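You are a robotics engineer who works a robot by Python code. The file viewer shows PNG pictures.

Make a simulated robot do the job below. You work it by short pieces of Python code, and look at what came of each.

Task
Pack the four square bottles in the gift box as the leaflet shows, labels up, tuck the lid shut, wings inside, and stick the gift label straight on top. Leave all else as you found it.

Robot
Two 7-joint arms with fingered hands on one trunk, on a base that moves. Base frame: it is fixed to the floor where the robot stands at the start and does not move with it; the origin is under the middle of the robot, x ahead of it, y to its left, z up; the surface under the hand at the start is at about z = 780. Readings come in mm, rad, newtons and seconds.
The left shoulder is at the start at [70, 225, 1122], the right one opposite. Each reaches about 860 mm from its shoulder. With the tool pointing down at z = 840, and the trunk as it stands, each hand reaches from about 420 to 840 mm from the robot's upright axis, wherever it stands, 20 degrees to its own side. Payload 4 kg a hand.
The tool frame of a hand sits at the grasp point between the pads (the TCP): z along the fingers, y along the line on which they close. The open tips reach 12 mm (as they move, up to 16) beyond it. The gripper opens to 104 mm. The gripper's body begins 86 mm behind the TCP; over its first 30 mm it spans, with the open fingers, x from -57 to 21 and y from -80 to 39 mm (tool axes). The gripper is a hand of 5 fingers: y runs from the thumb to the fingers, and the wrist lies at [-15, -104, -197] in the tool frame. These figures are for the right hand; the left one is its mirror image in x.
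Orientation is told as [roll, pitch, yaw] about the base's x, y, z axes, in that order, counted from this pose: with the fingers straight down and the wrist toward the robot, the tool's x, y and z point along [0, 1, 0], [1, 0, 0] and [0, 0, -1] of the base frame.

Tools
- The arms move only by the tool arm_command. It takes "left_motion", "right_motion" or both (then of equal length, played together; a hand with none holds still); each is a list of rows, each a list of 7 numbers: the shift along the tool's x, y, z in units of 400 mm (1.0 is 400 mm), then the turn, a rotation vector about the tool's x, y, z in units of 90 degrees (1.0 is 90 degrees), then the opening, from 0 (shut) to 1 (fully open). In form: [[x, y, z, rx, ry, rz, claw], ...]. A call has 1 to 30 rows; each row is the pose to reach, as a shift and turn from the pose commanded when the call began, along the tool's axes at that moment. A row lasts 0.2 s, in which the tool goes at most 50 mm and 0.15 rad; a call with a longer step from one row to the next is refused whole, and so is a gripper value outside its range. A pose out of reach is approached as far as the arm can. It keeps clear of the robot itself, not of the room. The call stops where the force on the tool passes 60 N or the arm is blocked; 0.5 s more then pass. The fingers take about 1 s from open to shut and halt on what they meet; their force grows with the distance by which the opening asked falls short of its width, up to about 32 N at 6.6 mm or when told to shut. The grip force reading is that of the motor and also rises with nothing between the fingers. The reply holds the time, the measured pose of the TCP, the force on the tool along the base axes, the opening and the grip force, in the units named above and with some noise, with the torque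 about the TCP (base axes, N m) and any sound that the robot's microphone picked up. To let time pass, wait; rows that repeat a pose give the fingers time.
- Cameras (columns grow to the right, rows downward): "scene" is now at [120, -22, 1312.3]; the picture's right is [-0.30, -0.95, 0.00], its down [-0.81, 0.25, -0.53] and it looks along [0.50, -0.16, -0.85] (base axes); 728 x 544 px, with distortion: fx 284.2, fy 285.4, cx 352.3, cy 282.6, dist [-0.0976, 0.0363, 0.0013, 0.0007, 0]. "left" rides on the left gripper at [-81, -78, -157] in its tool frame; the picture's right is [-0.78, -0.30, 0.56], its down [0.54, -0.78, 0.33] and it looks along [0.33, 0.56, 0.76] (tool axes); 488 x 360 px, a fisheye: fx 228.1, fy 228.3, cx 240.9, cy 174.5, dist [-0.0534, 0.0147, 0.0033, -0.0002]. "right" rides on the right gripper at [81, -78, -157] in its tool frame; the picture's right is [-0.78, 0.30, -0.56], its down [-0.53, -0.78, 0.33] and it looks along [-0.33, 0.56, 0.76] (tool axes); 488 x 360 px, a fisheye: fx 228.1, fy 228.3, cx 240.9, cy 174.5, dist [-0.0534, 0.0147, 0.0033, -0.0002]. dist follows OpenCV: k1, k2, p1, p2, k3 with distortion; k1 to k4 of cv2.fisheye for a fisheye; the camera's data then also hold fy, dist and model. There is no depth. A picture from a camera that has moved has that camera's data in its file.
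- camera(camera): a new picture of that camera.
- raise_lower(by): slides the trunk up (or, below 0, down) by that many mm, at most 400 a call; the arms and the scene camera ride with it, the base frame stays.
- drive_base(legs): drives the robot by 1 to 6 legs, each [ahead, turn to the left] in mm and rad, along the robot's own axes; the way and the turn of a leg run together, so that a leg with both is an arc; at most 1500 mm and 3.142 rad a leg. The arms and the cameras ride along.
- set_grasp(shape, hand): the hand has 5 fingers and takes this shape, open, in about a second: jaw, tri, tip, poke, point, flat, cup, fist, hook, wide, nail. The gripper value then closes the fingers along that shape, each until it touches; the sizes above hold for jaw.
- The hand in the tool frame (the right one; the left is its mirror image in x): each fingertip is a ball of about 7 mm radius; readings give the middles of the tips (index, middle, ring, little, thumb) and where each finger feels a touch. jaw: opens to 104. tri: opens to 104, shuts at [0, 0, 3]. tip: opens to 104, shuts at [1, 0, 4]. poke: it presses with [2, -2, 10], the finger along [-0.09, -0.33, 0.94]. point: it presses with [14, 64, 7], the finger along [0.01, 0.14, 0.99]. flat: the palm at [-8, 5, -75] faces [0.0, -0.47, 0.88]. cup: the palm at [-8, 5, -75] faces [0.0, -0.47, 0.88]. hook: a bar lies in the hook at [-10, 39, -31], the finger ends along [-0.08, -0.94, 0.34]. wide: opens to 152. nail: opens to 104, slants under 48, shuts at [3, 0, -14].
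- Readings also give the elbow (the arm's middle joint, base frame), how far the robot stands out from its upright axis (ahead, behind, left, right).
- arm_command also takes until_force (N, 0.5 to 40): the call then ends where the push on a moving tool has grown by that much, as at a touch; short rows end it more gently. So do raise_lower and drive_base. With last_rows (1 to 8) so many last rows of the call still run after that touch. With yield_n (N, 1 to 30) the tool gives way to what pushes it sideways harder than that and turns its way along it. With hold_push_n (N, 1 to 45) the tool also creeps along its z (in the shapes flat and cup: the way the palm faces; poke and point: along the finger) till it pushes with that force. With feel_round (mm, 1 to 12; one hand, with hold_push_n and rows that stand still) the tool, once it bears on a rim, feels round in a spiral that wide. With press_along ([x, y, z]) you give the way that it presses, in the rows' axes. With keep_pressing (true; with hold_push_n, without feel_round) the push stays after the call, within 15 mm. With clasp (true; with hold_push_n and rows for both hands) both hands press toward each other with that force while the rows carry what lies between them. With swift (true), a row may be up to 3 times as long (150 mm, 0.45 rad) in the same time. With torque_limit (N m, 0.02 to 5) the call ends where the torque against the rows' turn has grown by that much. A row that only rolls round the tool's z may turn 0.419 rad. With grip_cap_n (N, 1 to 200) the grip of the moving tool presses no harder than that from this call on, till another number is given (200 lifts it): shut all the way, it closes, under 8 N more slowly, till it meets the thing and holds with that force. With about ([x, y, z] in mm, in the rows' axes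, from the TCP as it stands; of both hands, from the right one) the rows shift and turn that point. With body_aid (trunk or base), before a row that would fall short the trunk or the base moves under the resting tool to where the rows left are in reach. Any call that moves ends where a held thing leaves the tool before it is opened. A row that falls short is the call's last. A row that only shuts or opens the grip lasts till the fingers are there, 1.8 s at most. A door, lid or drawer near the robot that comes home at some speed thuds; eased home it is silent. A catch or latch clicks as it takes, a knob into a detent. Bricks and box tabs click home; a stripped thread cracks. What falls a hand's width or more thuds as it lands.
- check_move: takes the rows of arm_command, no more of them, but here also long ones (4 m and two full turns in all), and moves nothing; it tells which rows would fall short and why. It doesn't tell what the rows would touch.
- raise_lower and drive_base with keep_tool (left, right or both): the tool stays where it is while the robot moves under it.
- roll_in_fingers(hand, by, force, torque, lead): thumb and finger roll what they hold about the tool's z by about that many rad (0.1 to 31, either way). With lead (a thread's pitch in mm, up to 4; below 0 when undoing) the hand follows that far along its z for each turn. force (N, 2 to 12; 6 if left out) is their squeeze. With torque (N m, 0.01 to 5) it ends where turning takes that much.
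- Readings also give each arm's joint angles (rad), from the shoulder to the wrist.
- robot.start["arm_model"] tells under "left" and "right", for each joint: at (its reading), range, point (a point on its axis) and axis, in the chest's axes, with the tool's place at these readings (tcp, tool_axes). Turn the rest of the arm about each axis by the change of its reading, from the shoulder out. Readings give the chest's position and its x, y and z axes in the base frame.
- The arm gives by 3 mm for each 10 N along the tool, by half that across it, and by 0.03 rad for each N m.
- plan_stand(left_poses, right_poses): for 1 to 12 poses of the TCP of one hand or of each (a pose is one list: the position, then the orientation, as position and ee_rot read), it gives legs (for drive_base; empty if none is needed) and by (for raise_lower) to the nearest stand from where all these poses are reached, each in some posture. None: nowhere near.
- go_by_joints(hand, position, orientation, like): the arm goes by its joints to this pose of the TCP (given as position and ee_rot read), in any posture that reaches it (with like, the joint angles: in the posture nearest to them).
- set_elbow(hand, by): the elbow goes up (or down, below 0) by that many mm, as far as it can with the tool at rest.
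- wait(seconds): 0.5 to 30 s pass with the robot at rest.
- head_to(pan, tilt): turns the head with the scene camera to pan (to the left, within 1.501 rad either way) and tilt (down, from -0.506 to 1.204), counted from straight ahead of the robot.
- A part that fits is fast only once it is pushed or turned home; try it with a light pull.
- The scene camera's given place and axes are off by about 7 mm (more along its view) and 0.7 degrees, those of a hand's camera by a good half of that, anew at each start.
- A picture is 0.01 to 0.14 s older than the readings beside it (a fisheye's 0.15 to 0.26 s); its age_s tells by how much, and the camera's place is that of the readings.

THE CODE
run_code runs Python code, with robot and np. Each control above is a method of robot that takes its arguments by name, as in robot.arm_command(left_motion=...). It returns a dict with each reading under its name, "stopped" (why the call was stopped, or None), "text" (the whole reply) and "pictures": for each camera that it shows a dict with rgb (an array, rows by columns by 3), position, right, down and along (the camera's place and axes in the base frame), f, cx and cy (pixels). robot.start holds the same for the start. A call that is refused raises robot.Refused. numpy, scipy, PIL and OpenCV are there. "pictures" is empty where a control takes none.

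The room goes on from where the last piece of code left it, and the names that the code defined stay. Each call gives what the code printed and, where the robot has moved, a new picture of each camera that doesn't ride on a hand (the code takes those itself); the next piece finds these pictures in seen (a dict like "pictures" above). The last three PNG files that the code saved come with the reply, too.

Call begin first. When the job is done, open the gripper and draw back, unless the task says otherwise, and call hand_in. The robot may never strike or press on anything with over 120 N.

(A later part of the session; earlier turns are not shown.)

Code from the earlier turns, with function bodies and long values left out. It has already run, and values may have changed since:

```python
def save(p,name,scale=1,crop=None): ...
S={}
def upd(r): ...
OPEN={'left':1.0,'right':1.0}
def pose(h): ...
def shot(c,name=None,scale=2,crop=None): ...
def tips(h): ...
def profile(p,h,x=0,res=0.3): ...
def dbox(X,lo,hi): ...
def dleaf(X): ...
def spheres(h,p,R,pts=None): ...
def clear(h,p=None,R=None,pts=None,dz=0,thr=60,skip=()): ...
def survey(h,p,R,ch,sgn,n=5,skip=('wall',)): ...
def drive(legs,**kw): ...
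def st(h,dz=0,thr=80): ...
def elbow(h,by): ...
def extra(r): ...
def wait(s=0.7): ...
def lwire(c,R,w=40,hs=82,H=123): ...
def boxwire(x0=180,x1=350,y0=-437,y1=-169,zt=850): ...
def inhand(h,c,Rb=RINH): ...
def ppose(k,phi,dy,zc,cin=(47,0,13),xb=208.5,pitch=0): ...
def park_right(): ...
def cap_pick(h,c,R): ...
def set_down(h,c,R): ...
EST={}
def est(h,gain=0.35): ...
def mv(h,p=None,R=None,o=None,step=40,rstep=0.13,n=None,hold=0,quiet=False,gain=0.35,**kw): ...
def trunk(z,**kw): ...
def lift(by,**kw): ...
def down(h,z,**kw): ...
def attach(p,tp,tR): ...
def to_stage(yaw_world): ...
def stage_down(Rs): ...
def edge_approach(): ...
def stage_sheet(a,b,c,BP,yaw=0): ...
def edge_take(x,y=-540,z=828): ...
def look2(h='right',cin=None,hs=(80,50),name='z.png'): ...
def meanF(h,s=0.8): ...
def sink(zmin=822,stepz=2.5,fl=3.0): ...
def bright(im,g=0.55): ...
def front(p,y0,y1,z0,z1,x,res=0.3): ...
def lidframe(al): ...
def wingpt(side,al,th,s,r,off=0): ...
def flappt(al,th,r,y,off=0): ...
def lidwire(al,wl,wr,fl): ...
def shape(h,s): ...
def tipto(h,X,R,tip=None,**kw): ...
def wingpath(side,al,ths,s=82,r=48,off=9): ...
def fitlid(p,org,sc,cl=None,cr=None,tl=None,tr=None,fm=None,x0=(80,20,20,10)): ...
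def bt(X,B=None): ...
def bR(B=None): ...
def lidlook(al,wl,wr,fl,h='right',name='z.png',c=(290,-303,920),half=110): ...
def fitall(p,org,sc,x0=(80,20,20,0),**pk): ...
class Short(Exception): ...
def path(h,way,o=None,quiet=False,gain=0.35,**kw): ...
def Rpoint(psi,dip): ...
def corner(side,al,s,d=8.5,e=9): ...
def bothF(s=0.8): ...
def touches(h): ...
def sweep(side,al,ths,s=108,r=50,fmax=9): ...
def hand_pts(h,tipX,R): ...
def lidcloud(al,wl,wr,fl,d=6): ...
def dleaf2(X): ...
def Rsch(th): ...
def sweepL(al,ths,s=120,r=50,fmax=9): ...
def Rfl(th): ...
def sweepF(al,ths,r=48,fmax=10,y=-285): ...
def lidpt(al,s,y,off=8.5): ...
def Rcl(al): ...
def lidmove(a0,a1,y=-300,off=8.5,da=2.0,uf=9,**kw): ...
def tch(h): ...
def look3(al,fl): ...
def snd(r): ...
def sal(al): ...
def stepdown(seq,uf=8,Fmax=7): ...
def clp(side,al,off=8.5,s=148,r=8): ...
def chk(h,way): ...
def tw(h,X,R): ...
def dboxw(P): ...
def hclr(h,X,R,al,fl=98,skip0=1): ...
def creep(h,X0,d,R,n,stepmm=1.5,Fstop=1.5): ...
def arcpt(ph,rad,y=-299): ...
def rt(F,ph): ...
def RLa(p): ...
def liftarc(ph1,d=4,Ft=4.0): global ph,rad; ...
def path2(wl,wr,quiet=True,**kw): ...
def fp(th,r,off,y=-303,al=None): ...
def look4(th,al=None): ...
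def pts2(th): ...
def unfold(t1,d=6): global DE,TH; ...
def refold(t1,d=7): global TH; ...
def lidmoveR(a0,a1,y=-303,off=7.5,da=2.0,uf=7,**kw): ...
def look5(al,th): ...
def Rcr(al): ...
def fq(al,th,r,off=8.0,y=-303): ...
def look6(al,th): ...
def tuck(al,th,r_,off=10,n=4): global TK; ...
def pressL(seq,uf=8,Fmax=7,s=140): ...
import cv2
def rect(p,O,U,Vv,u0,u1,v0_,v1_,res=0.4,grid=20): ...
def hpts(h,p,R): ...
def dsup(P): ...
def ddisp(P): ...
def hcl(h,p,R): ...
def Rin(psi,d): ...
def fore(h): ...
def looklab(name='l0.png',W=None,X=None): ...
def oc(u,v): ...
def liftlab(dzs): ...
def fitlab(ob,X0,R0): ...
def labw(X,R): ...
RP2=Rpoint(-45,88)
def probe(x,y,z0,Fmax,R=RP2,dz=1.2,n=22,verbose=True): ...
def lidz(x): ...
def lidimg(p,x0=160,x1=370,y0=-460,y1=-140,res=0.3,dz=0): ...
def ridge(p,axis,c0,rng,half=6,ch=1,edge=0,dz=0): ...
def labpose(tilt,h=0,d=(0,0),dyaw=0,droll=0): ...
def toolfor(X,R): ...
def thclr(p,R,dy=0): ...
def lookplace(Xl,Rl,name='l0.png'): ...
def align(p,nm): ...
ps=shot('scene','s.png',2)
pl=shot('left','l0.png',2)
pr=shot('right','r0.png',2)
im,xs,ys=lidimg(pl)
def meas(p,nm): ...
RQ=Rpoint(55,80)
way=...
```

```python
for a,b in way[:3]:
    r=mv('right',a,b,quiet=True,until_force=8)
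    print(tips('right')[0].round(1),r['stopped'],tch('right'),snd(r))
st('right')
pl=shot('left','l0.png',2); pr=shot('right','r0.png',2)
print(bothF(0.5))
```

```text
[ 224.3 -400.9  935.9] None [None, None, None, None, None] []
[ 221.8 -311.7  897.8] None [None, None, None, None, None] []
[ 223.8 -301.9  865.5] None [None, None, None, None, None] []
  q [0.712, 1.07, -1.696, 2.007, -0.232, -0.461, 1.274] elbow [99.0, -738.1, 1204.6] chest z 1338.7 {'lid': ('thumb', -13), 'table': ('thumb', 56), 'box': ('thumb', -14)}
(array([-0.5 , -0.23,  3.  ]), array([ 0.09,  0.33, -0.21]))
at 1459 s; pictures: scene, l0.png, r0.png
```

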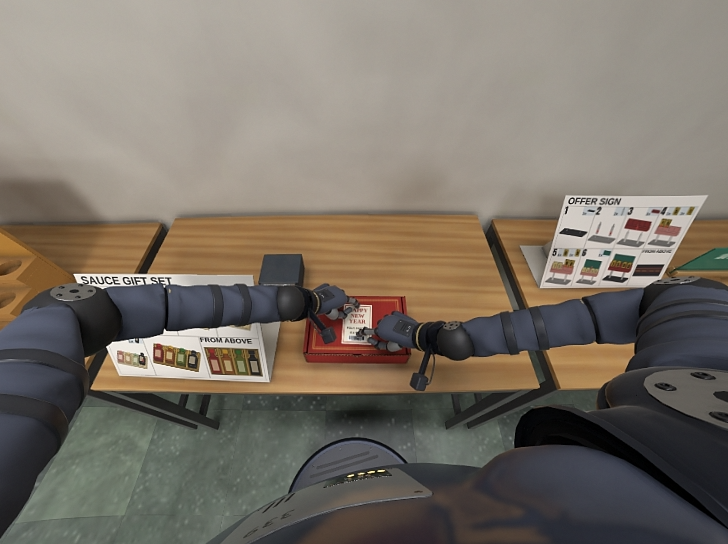

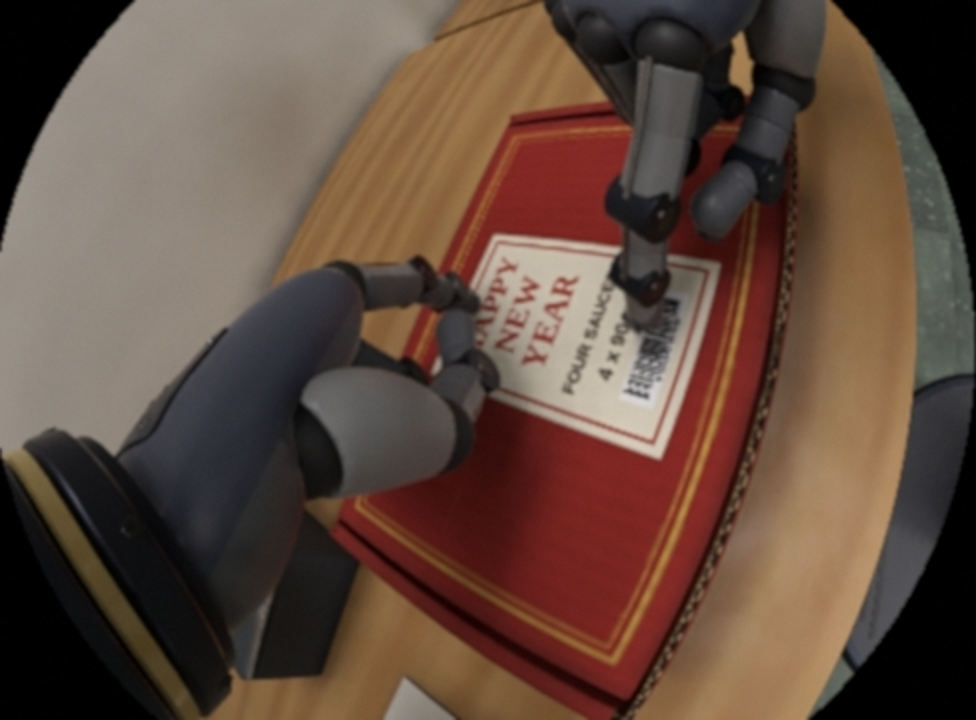

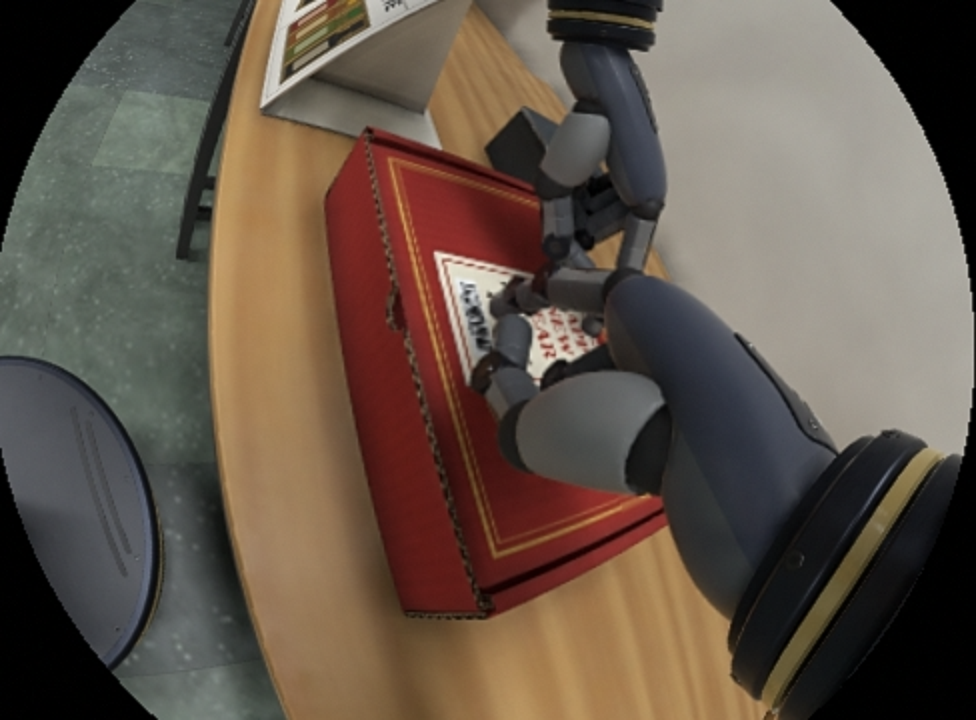

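```python
def meas2(p):
    o={}
    for key,(axis,c0,rng,half,ch,edge) in dict(
        fr_front=(0,192.3,(-330,-205),2.2,1,0), fr_left=(1,-190.3,(205,320),2.5,1,0),
        lb_near=(0,205,(-330,-275),5,2,1), lb_left=(1,-265,(210,270),9,2,-1)).items():
        k,a,e=ridge(p,axis,c0,rng,half,ch=ch,edge=edge)
        o[key]=(round(float(np.polyval(k,np.mean(rng))),1),float(a),e)
    return o
print(meas2(pl))
z=862
for i in range(12):
    r=mv('right',*tw('right',[222,-303,z],RQ),quiet=True,until_force=4)
    F=bothF(0.5); t=tch('right')[0]
    print(z,tips('right')[0].round(1),F[1],t is not None,F[0])
    if F[1][2]>1.0 or r['stopped']: break
    z-=1.2 if t is None else 0.6
pl=shot('left'); print(meas2(pl))
```

```text
{'fr_front': (193.1, -0.83, 0.09), 'fr_left': (-190.3, -1.28, 0.02), 'lb_near': (205.4, -1.88, 0.27), 'lb_left': (-265.1, -3.4, 0.09)}
862 [ 221.1 -302.1  858.4] [-0.04 -0.03 -0.02] False [0.19 0.02 2.74]
860.8 [ 222.4 -304.1  858. ] [ 0.05 -0.01 -0.2 ] False [-0.28  0.05  3.51]
859.5999999999999 [ 221.9 -303.7  857.8] [-0.18 -0.07  0.32] False [-0.01  0.36  3.13]
858.3999999999999 [ 222.3 -303.   855.7] [-0.21 -0.08 -0.33] False [ 0.1  -0.3   3.12]
857.1999999999998 [ 221.5 -303.6  855.5] [ 0.3  -0.05  0.22] False [0.16 0.07 3.28]
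855.9999999999998 [ 222.1 -303.6  853.6] [-0.25 -0.05  0.69] False [0.05 0.11 3.06]
854.7999999999997 [ 220.7 -304.4  853.3] [-0.2  -0.06  0.46] True [ 0.48 -0.15  3.06]
854.1999999999997 [ 220.2 -305.3  854.1] [ 0.06 -0.31  0.95] True [-0.15  0.06  3.54]
853.5999999999997 [ 221.8 -304.2  851.8] [-1.12 -0.97  3.29] True [-0.06  0.24  2.79]
{'fr_front': (193.0, -0.83, 0.09), 'fr_left': (-190.4, -1.23, 0.03), 'lb_near': (205.2, -2.03, 0.26), 'lb_left': (-265.0, -3.48, 0.11)}
at 1469 s; pictures: scene
```

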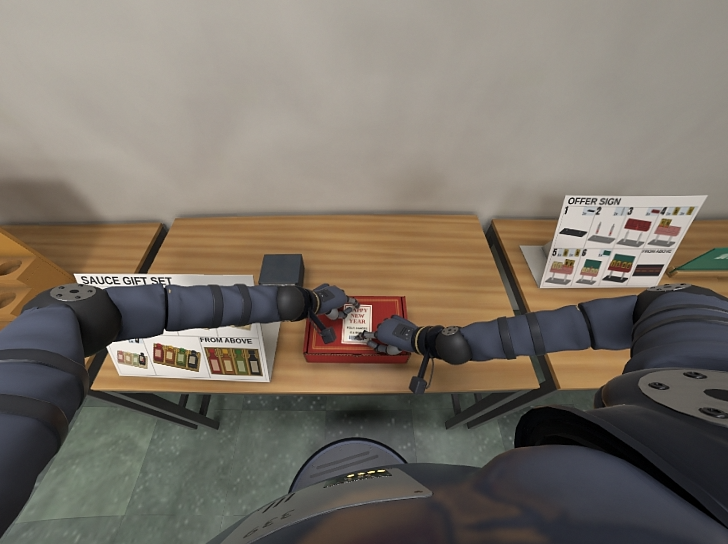

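```python
y=-303; z=854.0
for i in range(7):
    y-=1.0
    r=mv('right',*tw('right',[222,y,z],RQ),quiet=True,until_force=4)
    F=bothF(0.5); t=tch('right')[0]
    pl=shot('left'); m=meas2(pl)
    print(y,tips('right')[0].round(1),F[1],t is not None,F[0],m,snd(r))
    if abs(m['fr_left'][0]+190.35)>0.6 or r['stopped'] or m['lb_left'][1]>-1.5 or abs(F[1][1])>3.5: break
im,xs,ys=lidimg(pl); cv2.imwrite('lid.png',im[...,::-1])
```

```text
-304.0 [ 221.3 -304.   852.9] [-0.33  0.34  2.3 ] True [0.19 0.02 2.97] {'fr_front': (193.0, -0.86, 0.08), 'fr_left': (-190.1, -1.26, 0.02), 'lb_near': (205.2, -1.86, 0.24), 'lb_left': (-264.9, -3.39, 0.1)} []
-305.0 [ 222.2 -303.7  853.5] [-0.62  0.23  2.88] True [0.43 0.16 2.76] {'fr_front': (193.0, -0.85, 0.09), 'fr_left': (-190.4, -1.22, 0.03), 'lb_near': (205.2, -2.0, 0.22), 'lb_left': (-265.0, -3.26, 0.12)} []
-306.0 [ 221.5 -304.8  853.5] [-0.51  1.45  2.83] True [-0.12  0.41  2.91] {'fr_front': (192.9, -0.85, 0.08), 'fr_left': (-190.2, -1.24, 0.03), 'lb_near': (205.2, -1.79, 0.27), 'lb_left': (-265.0, -3.31, 0.11)} []
-307.0 [ 222.3 -310.   853.3] [-0.01  1.34  3.32] True [-0.22 -0.05  3.16] {'fr_front': (192.9, -0.88, 0.08), 'fr_left': (-190.2, -1.24, 0.03), 'lb_near': (205.1, -1.71, 0.2), 'lb_left': (-264.9, -3.26, 0.12)} []
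-308.0 [ 221.2 -307.8  852.2] [0.42 0.76 2.98] True [ 0.45 -0.62  2.66] {'fr_front': (193.1, -0.81, 0.09), 'fr_left': (-190.4, -1.22, 0.03), 'lb_near': (205.2, -2.14, 0.19), 'lb_left': (-265.1, -3.33, 0.1)} []
-309.0 [ 222.4 -310.7  853.2] [0.19 0.75 3.41] True [ 0.11 -0.57  2.84] {'fr_front': (193.0, -0.86, 0.08), 'fr_left': (-190.3, -1.24, 0.03), 'lb_near': (205.1, -1.86, 0.21), 'lb_left': (-265.0, -3.32, 0.12)} []
-310.0 [ 221.5 -310.8  853.4] [-0.35  1.36  5.09] True [ 0.07 -0.47  2.87] {'fr_front': (192.9, -0.85, 0.08), 'fr_left': (-190.3, -1.23, 0.03), 'lb_near': (205.1, -1.82, 0.19), 'lb_left': (-265.0, -3.3, 0.12)} []
at 1478 s; pictures: scene, lid.png
```

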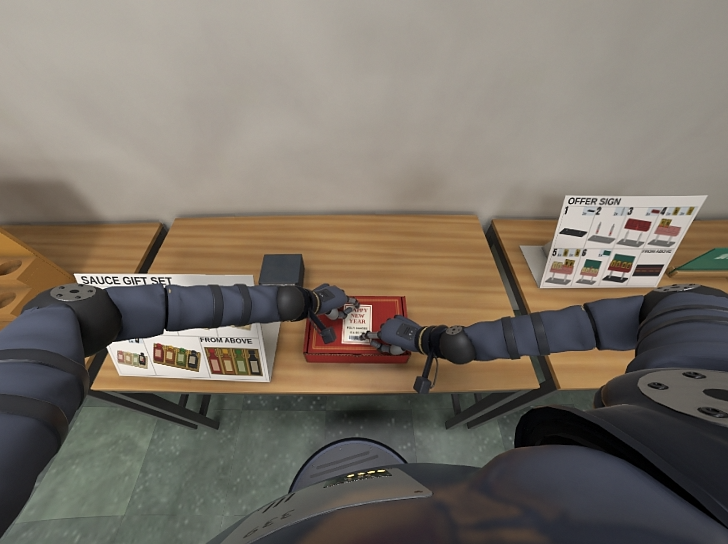

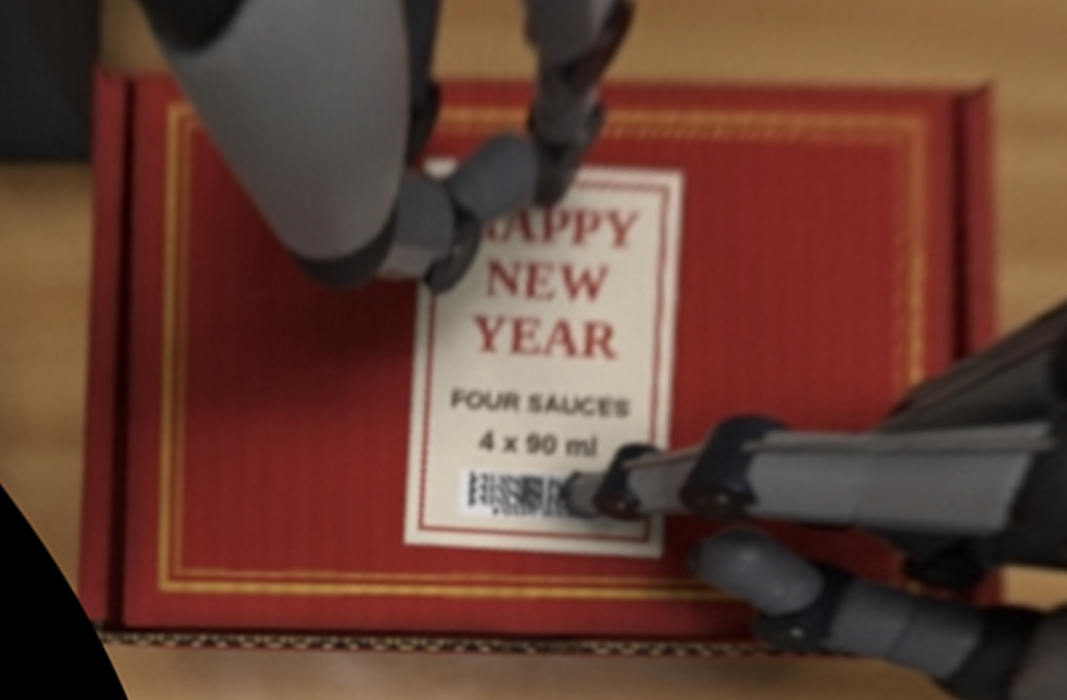

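```python
EST.pop('left',None)
pL,RL=pose('left')
r=mv('left',pL+np.array([0,0,25]),RP2,quiet=True)
r=mv('left',*tw('left',[305,-230,950],RP2),quiet=True); print(tips('left')[0],fore('left'))
def pressR(x,y,N=8,R=RQ,rows=12):
    t=tips('right')[0]
    EST.pop('right',None)
    mv('right',*tw('right',[t[0],t[1],866],R),quiet=True)
    mv('right',*tw('right',[x,y,866],R),quiet=True,until_force=5)
    mv('right',*tw('right',[x,y,lidz(x)+10],R),quiet=True,until_force=2)
    p0,R0=pose('right')
    r=robot.arm_command(right_motion=[[0,0,0,0,0,0,OPEN['right']]]*rows,hold_push_n=N,press_along=list(R0.T@np.array([0,0,-1.])))
    upd(r); EST.pop('right',None)
    print((x,y),tips('right')[0].round(1),'lidz',round(lidz(x),1),S['right_force'] if 'right_force' in S else [ (k,S[k]) for k in S if 'force' in k and 'right' in k],tch('right')[0] is not None,r['stopped'],snd(r))
    return r
r=pressR(263,-303)
print(r['text'][:1500])
```

```text
[ 303.358 -229.336  946.137] {'box': 288, 'leaf': 122, 'table': 339, 'elbow': array([  63.,  134., 1310.])}
(263, -303) [ 262.5 -302.3  852.6] lidz 848.0 [('right_wrist_force', [-1.2, -1.3, 9.6]), ('right_gripper_force', 0.1), ('right_mean force', [-0.53, -1.31, 6.53])] True None []
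time: 1486.8
left_position: [268.4, -174.8, 944.4]
left_ee_rot: [-0.001, -0.034, -0.788]
left_wrist_force: [-0.4, 0.0, 0.1]
left_mean force: [0.03, -0.02, -0.09]
left_wrist_torque: [-0.02, 0.01, -0.01]
left_finger_gap: 0.1
left_gripper_force: 0.1
left_shape: point
left_fingertips: [[-14.3, 63.1, 0.5], [8.6, -7.1, -56.3], [25.4, -9.6, -63.5], [36.6, -10.4, -67.2], [-16.8, 31.0, -27.1]]
left_joint angles: [1.51, 0.426, -2.138, 1.707, 0.904, -0.38, 0.712]
left_elbow: [61.3, 134.9, 1310.2]
right_position: [238.7, -361.3, 840.3]
right_ee_rot: [0.003, -0.193, 0.96]
right_wrist_force: [-1.2, -1.3, 9.6]
right_mean force: [-0.53, -1.31, 6.53]
right_wrist_torque: [0.56, -0.23, 0.01]
right_finger_gap: 0.1
right_gripper_force: 0.1
right_shape: point
right_fingertips: [[14.3, 63.2, -0.1], [-10.2, -6.8, -56.4], [-25.2, -10.1, -64.0], [-36.3, -9.8, -66.9], [17.8, 30.8, -27.5]]
right_touch: [[14.0, 62.2, 3.4], -, -, -, -]
right_joint angles: [0.733, 1.023, -1.667, 1.864, -0.206, -0.349, 1.272]
right_elbow: [104.8, -726.3, 1199.4]
right joints allow a turn about the tool's z of: [2.443, -4.887]
trunk travel left (down, up): [-834.0, 106.0]
robot x, y, heading: [-211.4, -301.7, 0.255]
stands out: [559.0, 270.0, 422.0, 566.0]
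chest position: [-211.9, -297.8, 1339.6]
chest axes: [[0.9662, 0.2579, 0.0009], [-0.2579, 0.9662, 0.0001], [-0.0009, -0.0003, 1.0]]
head pan, tilt: [-0.258, 0.951]
at 1487 s; pictures: scene
```

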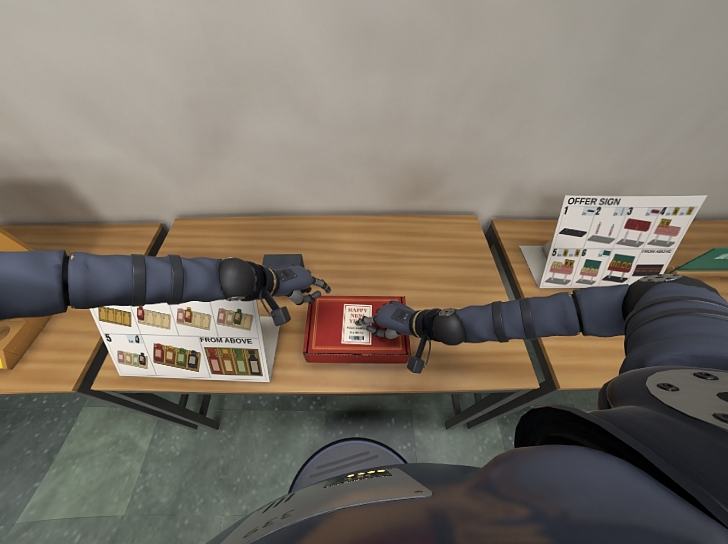

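```python
for x,y in [(305,-281),(304,-330),(220,-326),(222,-276),(263,-303)]:
    r=pressR(x,y,N=8,rows=12)
EST.pop('right',None)
t=tips('right')[0]
mv('right',*tw('right',[t[0],t[1],880],RQ),quiet=True)
mv('right',*tw('right',[262,-400,960],RQ),quiet=True)
pl=shot('left','l0.png',2); pr=shot('right','r0.png',2)
ps=shot('scene')
im,xs,ys=lidimg(pl); cv2.imwrite('lid.png',im[...,::-1])
```

```text
(305, -281) [ 302.9 -282.7  855. ] lidz 849.6 [('right_wrist_force', [-0.2, -0.8, 7.3]), ('right_gripper_force', 0.1), ('right_mean force', [-1.24, -1.7, 6.31])] True None []
(304, -330) [ 305.  -329.6  854.2] lidz 849.5 [('right_wrist_force', [-1.1, -1.0, 8.4]), ('right_gripper_force', 0.2), ('right_mean force', [-1.2, -1.3, 6.17])] True None []
(220, -326) [ 220.1 -324.6  852.4] lidz 846.4 [('right_wrist_force', [-0.5, -1.9, 7.4]), ('right_gripper_force', 0.1), ('right_mean force', [-1.1, -2.15, 6.16])] True None []
  >> right_touch: [[14.4, 61.9, 4.7], -, -, -, -]
  >> stopped in row 1 (right hand): the force on the tool changed by as much as was asked; the commanded pose now lies on the row's line, as far along as the tool got
(222, -276) [ 221.1 -277.2  852.8] lidz 846.4 [('right_wrist_force', [-1.2, 0.0, 7.1]), ('right_gripper_force', 0.1), ('right_mean force', [-1.32, -1.34, 6.85])] True None []
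(263, -303) [ 262.3 -303.9  854.7] lidz 848.0 [('right_wrist_force', [-1.2, -2.4, 6.8]), ('right_gripper_force', 0.0), ('right_mean force', [-0.89, -1.81, 6.25])] True None []
at 1523 s; pictures: scene, l0.png, r0.png, lid.png
```

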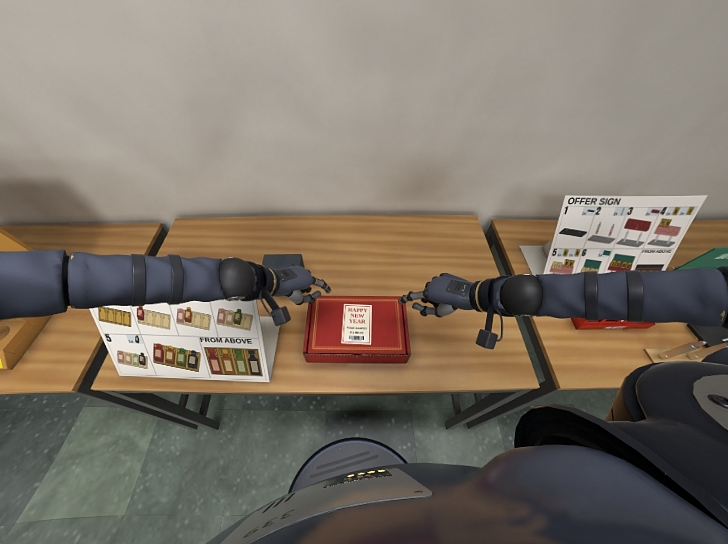

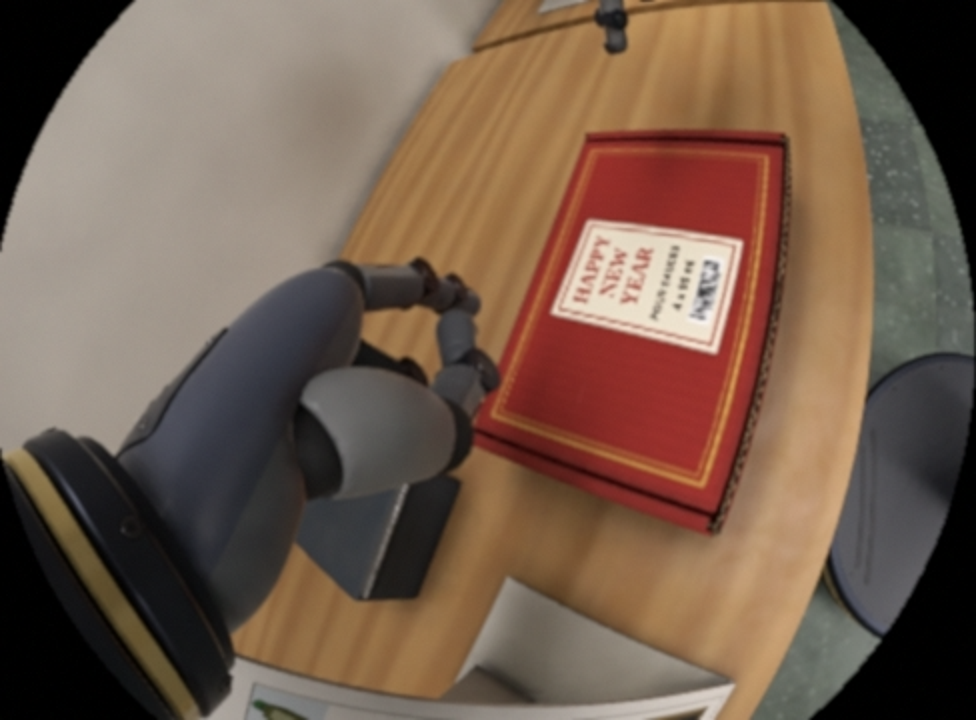

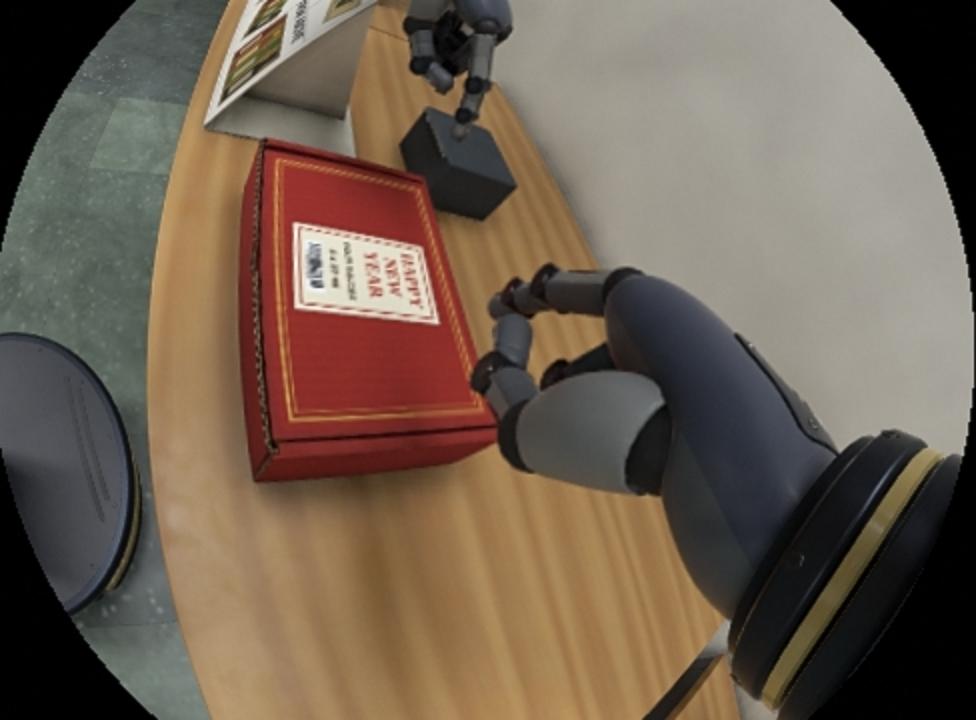

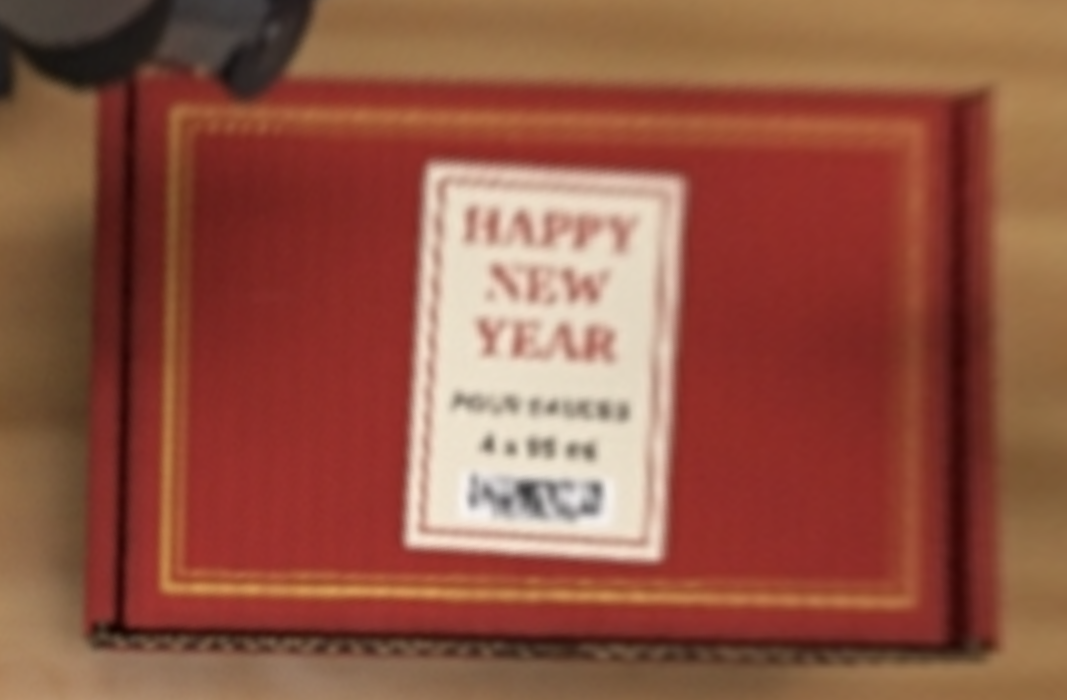

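```python
r=robot.wait(seconds=10); upd(r)
Rv=Rpoint(40,45)
way=[tw('right',[262,-440,960],RQ),tw('right',[250,-470,900],Rv)]
print(chk('right',way))
for a,b in way: r=mv('right',a,b,quiet=True,until_force=8)
pr=shot('right','r0.png',2); print(pr['position'])
ps=shot('scene'); save(ps,'s.png',6,(280,270,440,390))
pl=shot('left'); print(meas2(pl))
```

```text
every row is in reach
[  45.8 -555.4  913.4]
{'fr_front': (193.9, -0.35, 0.06), 'fr_left': (-188.6, -0.54, 0.08), 'lb_near': (206.1, -3.32, 0.06), 'lb_left': (-261.5, -3.34, 0.48)}
at 1543 s; pictures: scene, r0.png, s.png
```

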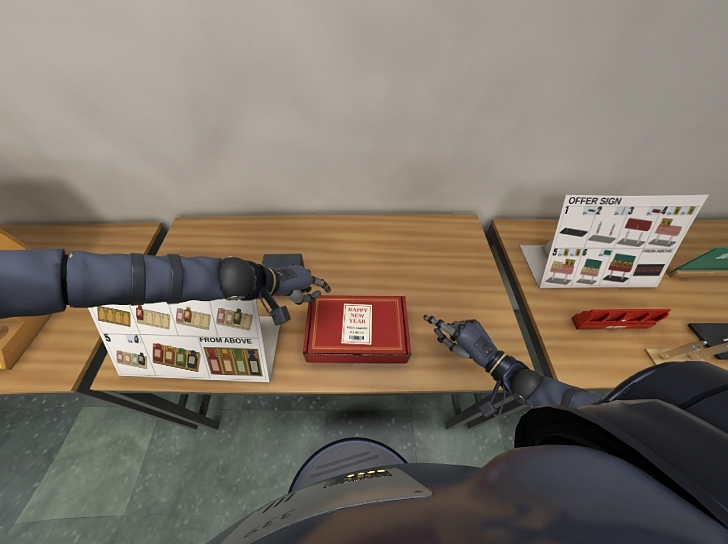

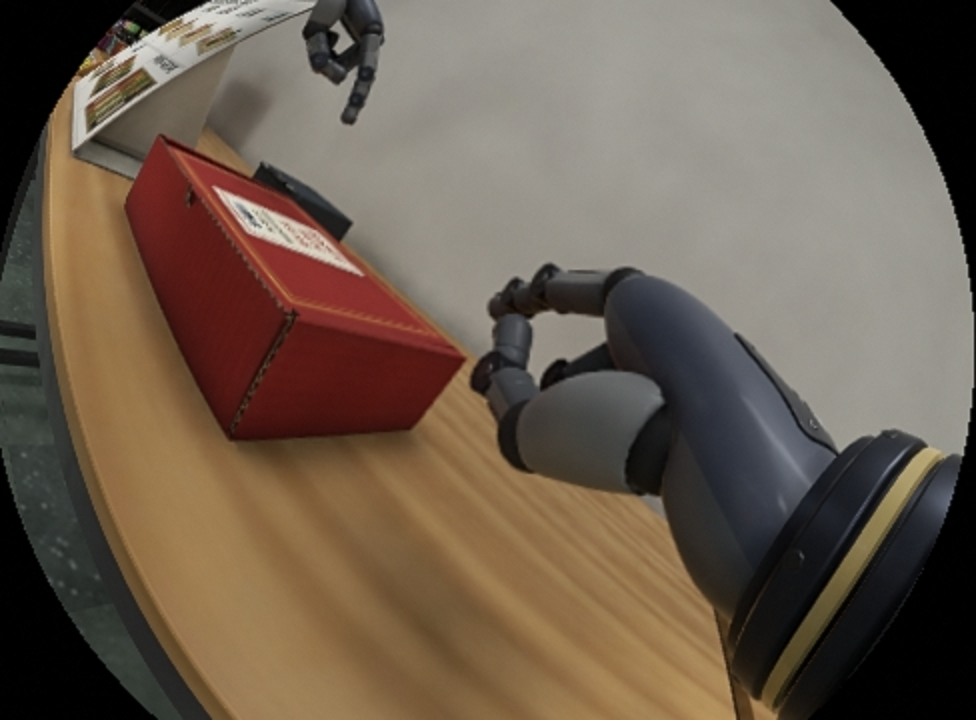

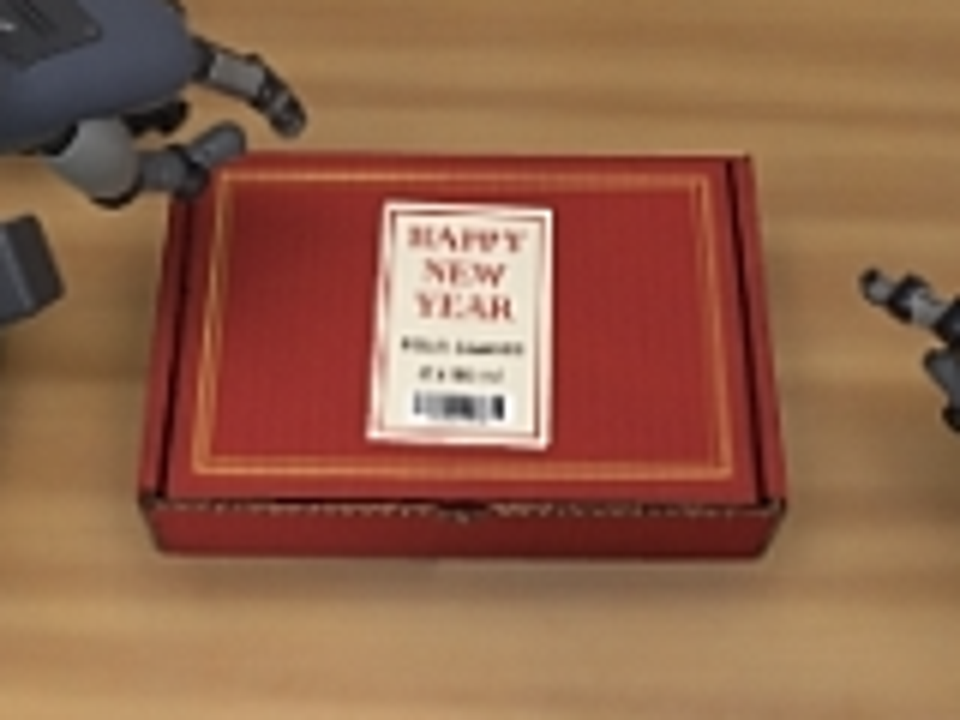

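```python
mv('right',*tw('right',[262,-440,940],RQ),quiet=True)
mv('left',*tw('left',[318,-262,895],RP2),quiet=True); print(fore('left'))
mv('right',*tw('right',[222,-330,890],RQ),quiet=True,until_force=8)
mv('right',*tw('right',[220,-253,868],RQ),quiet=True,until_force=5)
pl=shot('left','l0.png',2); pr=shot('right','r0.png',2)
def meas3(p):
    o={}
    for key,(axis,c0,rng,half,ch,edge) in dict(
        fr_left=(1,-189.7,(205,320),3.2,1,0),
        lb_left=(1,-265,(250,312),9,2,-1)).items():
        k,a,e=ridge(p,axis,c0,rng,half,ch=ch,edge=edge)
        o[key]=(round(float(np.polyval(k,np.mean(rng))),1),float(a),e)
    return o
print(meas3(pl), tips('right')[0])
im,xs,ys=lidimg(pl); cv2.imwrite('lid.png',im[...,::-1])
```

```text
{'box': 230, 'leaf': 76, 'table': 287, 'elbow': array([  78.,   98., 1265.])}
{'fr_left': (-190.9, -1.0, 0.07), 'lb_left': (-267.0, -2.97, 0.17)} [ 218.919 -253.792  864.953]
at 1556 s; pictures: scene, l0.png, r0.png, lid.png
```

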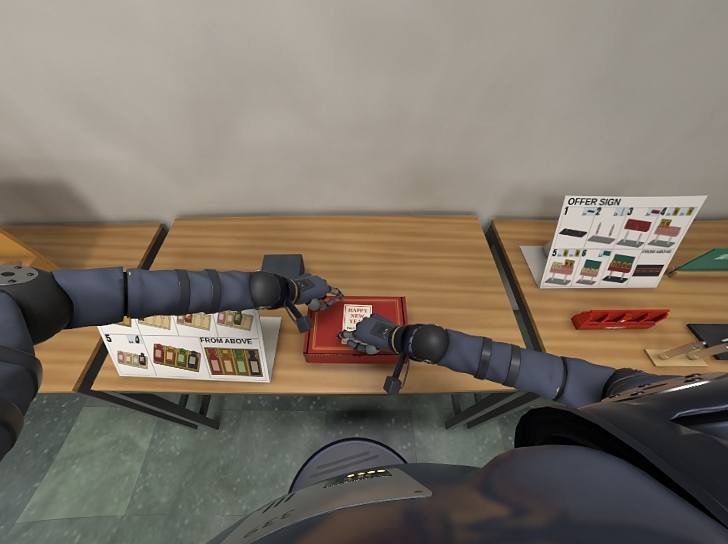

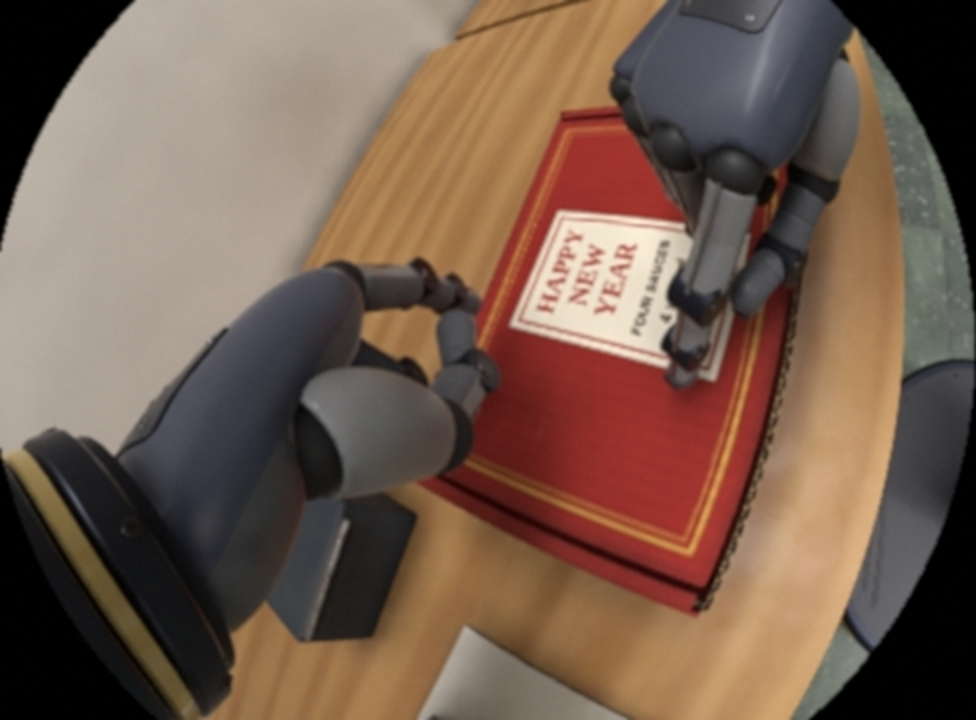

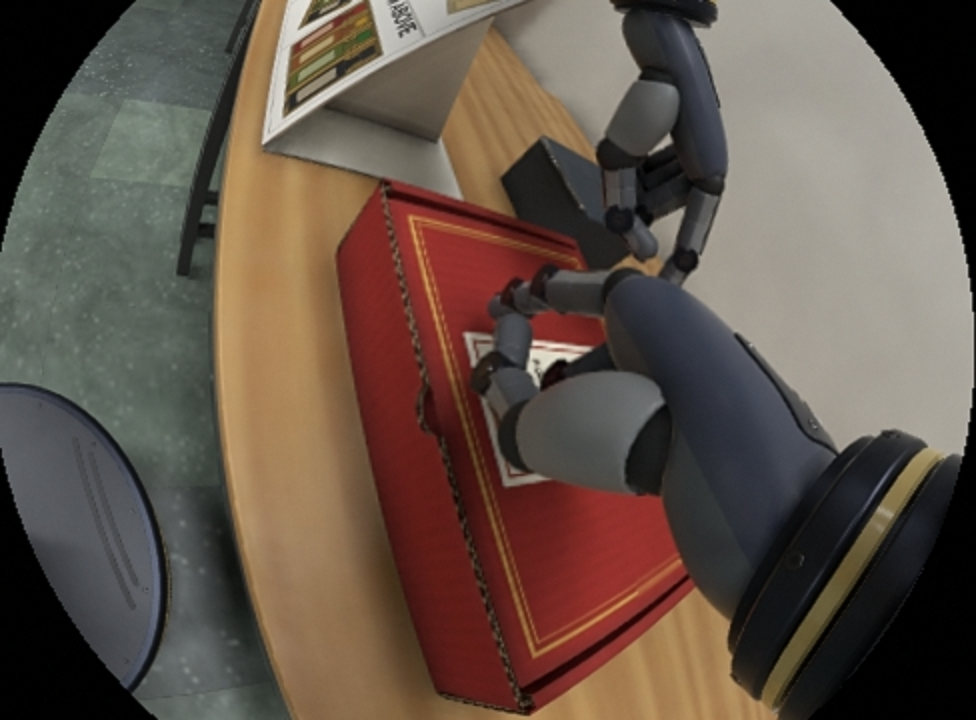

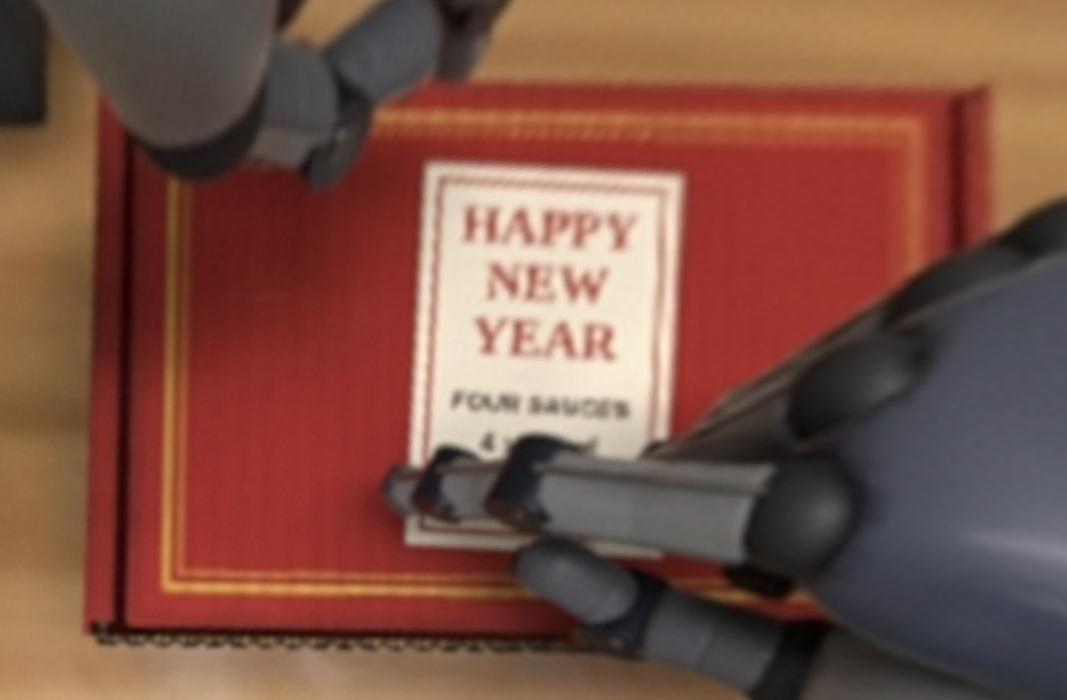

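```python
m0=meas3(pl)
z=859; y=-253
for i in range(12):
    r=mv('right',*tw('right',[220,y,z],RQ),quiet=True,until_force=4)
    F=bothF(0.5); t=tch('right')[0]
    if F[1][2]>1.0 or r['stopped']: break
    z-=1.2 if t is None else 0.5
print(z,tips('right')[0].round(1),F[1])
for i in range(11):
    y-=1.5
    r=mv('right',*tw('right',[220,y,z],RQ),quiet=True,until_force=4)
    F=bothF(0.5); t=tch('right')[0]
    pl=shot('left'); m=meas3(pl)
    print(y,round(z,1),tips('right')[0].round(1),F[1],m,snd(r))
    if F[1][2]<0.8: z-=0.4
    if F[1][2]>3.5: z+=0.4
    if abs(m['fr_left'][0]-m0['fr_left'][0])>0.8 or r['stopped'] or abs(m['lb_left'][1]-m0['lb_left'][1])>1.5 or abs(F[1][1])>3.5: break
```

```text
853.8999999999999 [ 219.3 -254.1  851.9] [-0.09  0.01  1.09]
-254.5 853.9 [ 221.2 -256.5  853.5] [-0.06 -0.14  0.74] {'fr_left': (-191.0, -0.98, 0.07), 'lb_left': (-267.2, -2.94, 0.11)} []
-256.0 853.5 [ 219.8 -255.6  853.1] [-0.16  0.06  2.45] {'fr_left': (-190.9, -0.99, 0.07), 'lb_left': (-267.1, -2.92, 0.13)} []
-257.5 853.5 [ 220.4 -256.2  851.3] [-0.01  1.68  2.84] {'fr_left': (-190.9, -1.0, 0.08), 'lb_left': (-267.0, -2.94, 0.12)} []
-259.0 853.5 [ 222.  -260.3  854.1] [-0.3   1.54  3.36] {'fr_left': (-191.0, -0.98, 0.08), 'lb_left': (-267.1, -2.86, 0.13)} []
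-260.5 853.5 [ 219.5 -260.   851.5] [0.26 1.99 3.57] {'fr_left': (-190.9, -0.99, 0.08), 'lb_left': (-267.0, -2.91, 0.13)} []
-262.0 853.9 [ 218.5 -263.3  851.8] [0.33 1.77 3.33] {'fr_left': (-191.0, -0.99, 0.07), 'lb_left': (-267.0, -2.93, 0.13)} []
-263.5 853.9 [ 220.  -265.1  852.6] [-0.08  1.4   4.  ] {'fr_left': (-191.1, -0.95, 0.09), 'lb_left': (-267.2, -3.06, 0.13)} []
-265.0 854.3 [ 218.6 -266.5  851.3] [0.39 1.55 2.63] {'fr_left': (-191.0, -0.98, 0.07), 'lb_left': (-267.1, -2.98, 0.12)} []
-266.5 854.3 [ 218.5 -268.1  852.6] [-0.47  1.43  3.34] {'fr_left': (-191.1, -0.95, 0.08), 'lb_left': (-267.2, -2.98, 0.12)} []
-268.0 854.3 [ 218.2 -269.   852.2] [-1.13 -0.18  3.08] {'fr_left': (-191.0, -0.96, 0.07), 'lb_left': (-267.1, -3.03, 0.14)} []
-269.5 854.3 [ 219.6 -270.4  853.3] [-0.75  0.31  3.  ] {'fr_left': (-191.0, -0.96, 0.08), 'lb_left': (-267.2, -3.01, 0.14)} []
at 1576 s; pictures: scene
```

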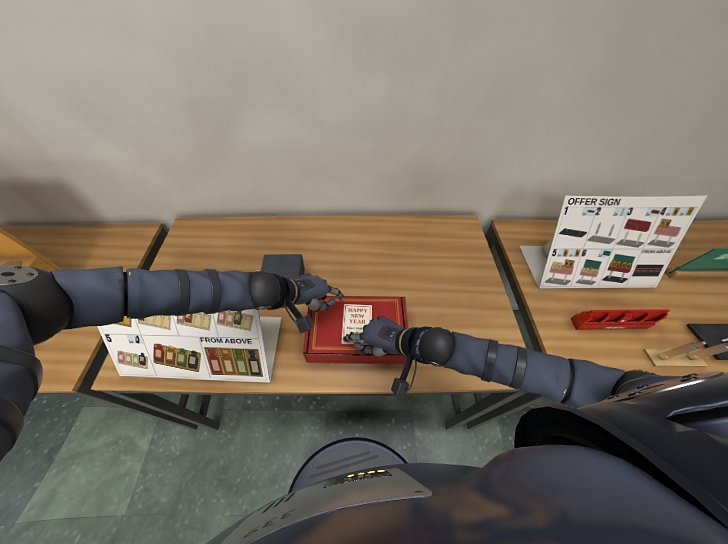

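```python
mv('left',*tw('left',[305,-230,950],RP2),quiet=True)
r=pressR(263,-303,N=12,rows=16)
t=tips('right')[0]
mv('right',*tw('right',[t[0],t[1],880],RQ),quiet=True)
mv('right',*tw('right',[262,-400,960],RQ),quiet=True)
wr=[tw('right',[230,-520,1040],Rpoint(30,55))]
wl=[tw('left',[280,-190,1040],RP2),tw('left',[200,-130,1080],Rpoint(-30,60)),tw('left',[150,-90,1090],Rpoint(-25,50))]
print(chk('right',wr),chk('left',wl))
for a,b in wr: r=mv('right',a,b,quiet=True,until_force=8)
for a,b in wl:
    r=mv('left',a,b,quiet=True,until_force=8); print(fore('left'),r['stopped'])
print(pose('left')[0],pose('right')[0])
```

```text
(263, -303) [ 262.2 -301.4  852.8] lidz 848.0 [('right_wrist_force', [-0.2, -2.7, 12.8]), ('right_gripper_force', 0.0), ('right_mean force', [-1.26, -2.71, 10.18])] True None []
every row is in reach every row is in reach
{'box': 386, 'leaf': 209, 'table': 427, 'elbow': array([  25.,  171., 1389.])} None
{'box': 399, 'leaf': 294, 'table': 372, 'elbow': array([-173.,  258., 1252.])} None
{'box': 431, 'leaf': 341, 'table': 376, 'elbow': array([-250.,  259., 1269.])} None
[ 112.3  -56.9 1047.4] [ 192.4 -556.8 1004.5]
at 1605 s; pictures: scene
```

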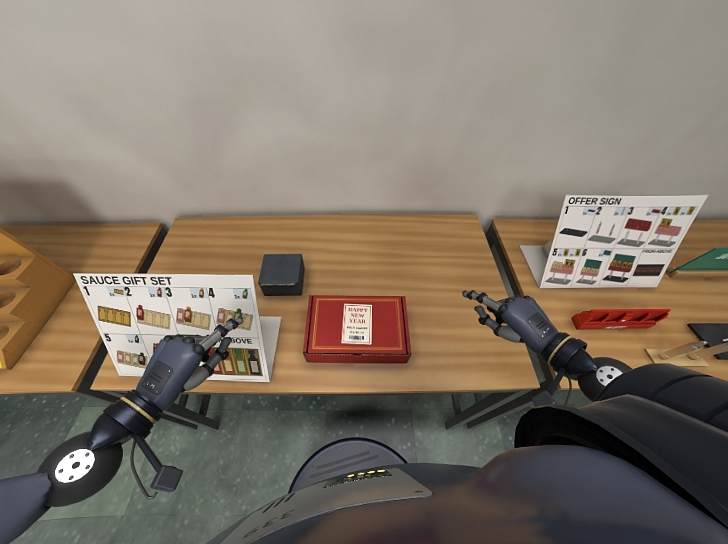

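```python
shape('left','jaw'); shape('right','jaw')
r=robot.arm_command(left_motion=[[0,0,0,0,0,0,1]]*5,right_motion=[[0,0,0,0,0,0,1]]*5); upd(r)
r=robot.wait(seconds=15); upd(r)
print(S['left_finger_gap'],S['right_finger_gap'],snd(r),tch('left'),tch('right'))
ps=shot('scene'); save(ps,'s.png',6,(280,270,440,390))
pr=shot('right','r0.png',2)
im,xs,ys=lidimg(ps); 
cv2.imwrite('start.png',np.ascontiguousarray(robot.start['pictures']['scene']['rgb'][...,::-1]))
print(meas(ps,'scene'))
```

```text
[[-6.0, 59.4, 3.3], [8.3, 49.9, 3.6], [27.4, 53.0, 1.7], [44.0, 45.7, -13.9], [-1.3, -55.6, 3.1]] 91.2
[[5.8, 58.4, 1.7], [-10.9, 54.3, 4.8], [-27.2, 50.3, 2.3], [-42.9, 46.0, -14.1], [1.2, -55.1, 2.9]] 96.2
96.4 98.7 [] [None, None, None, None, None] [None, None, None, None, None]
scene {'fr_front': (194.5, np.float64(-0.6), 0.11), 'fr_left': (-189.5, np.float64(-1.19), 0.49), 'fr_right': (-412.5, np.float64(-0.86), 0.19), 'lb_near': (207.5, np.float64(-1.44), 0.32), 'lb_right': (-339.7, np.float64(-2.64), 0.22), 'lb_left': (-261.9, np.float64(-2.79), 0.4)}
{'fr_front': (194.5, np.float64(-0.6), 0.11), 'fr_left': (-189.5, np.float64(-1.19), 0.49), 'fr_right': (-412.5, np.float64(-0.86), 0.19), 'lb_near': (207.5, np.float64(-1.44), 0.32), 'lb_right': (-339.7, np.float64(-2.64), 0.22), 'lb_left': (-261.9, np.float64(-2.79), 0.4)}
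at 1623 s; pictures: scene, s.png, r0.png, start.png
```

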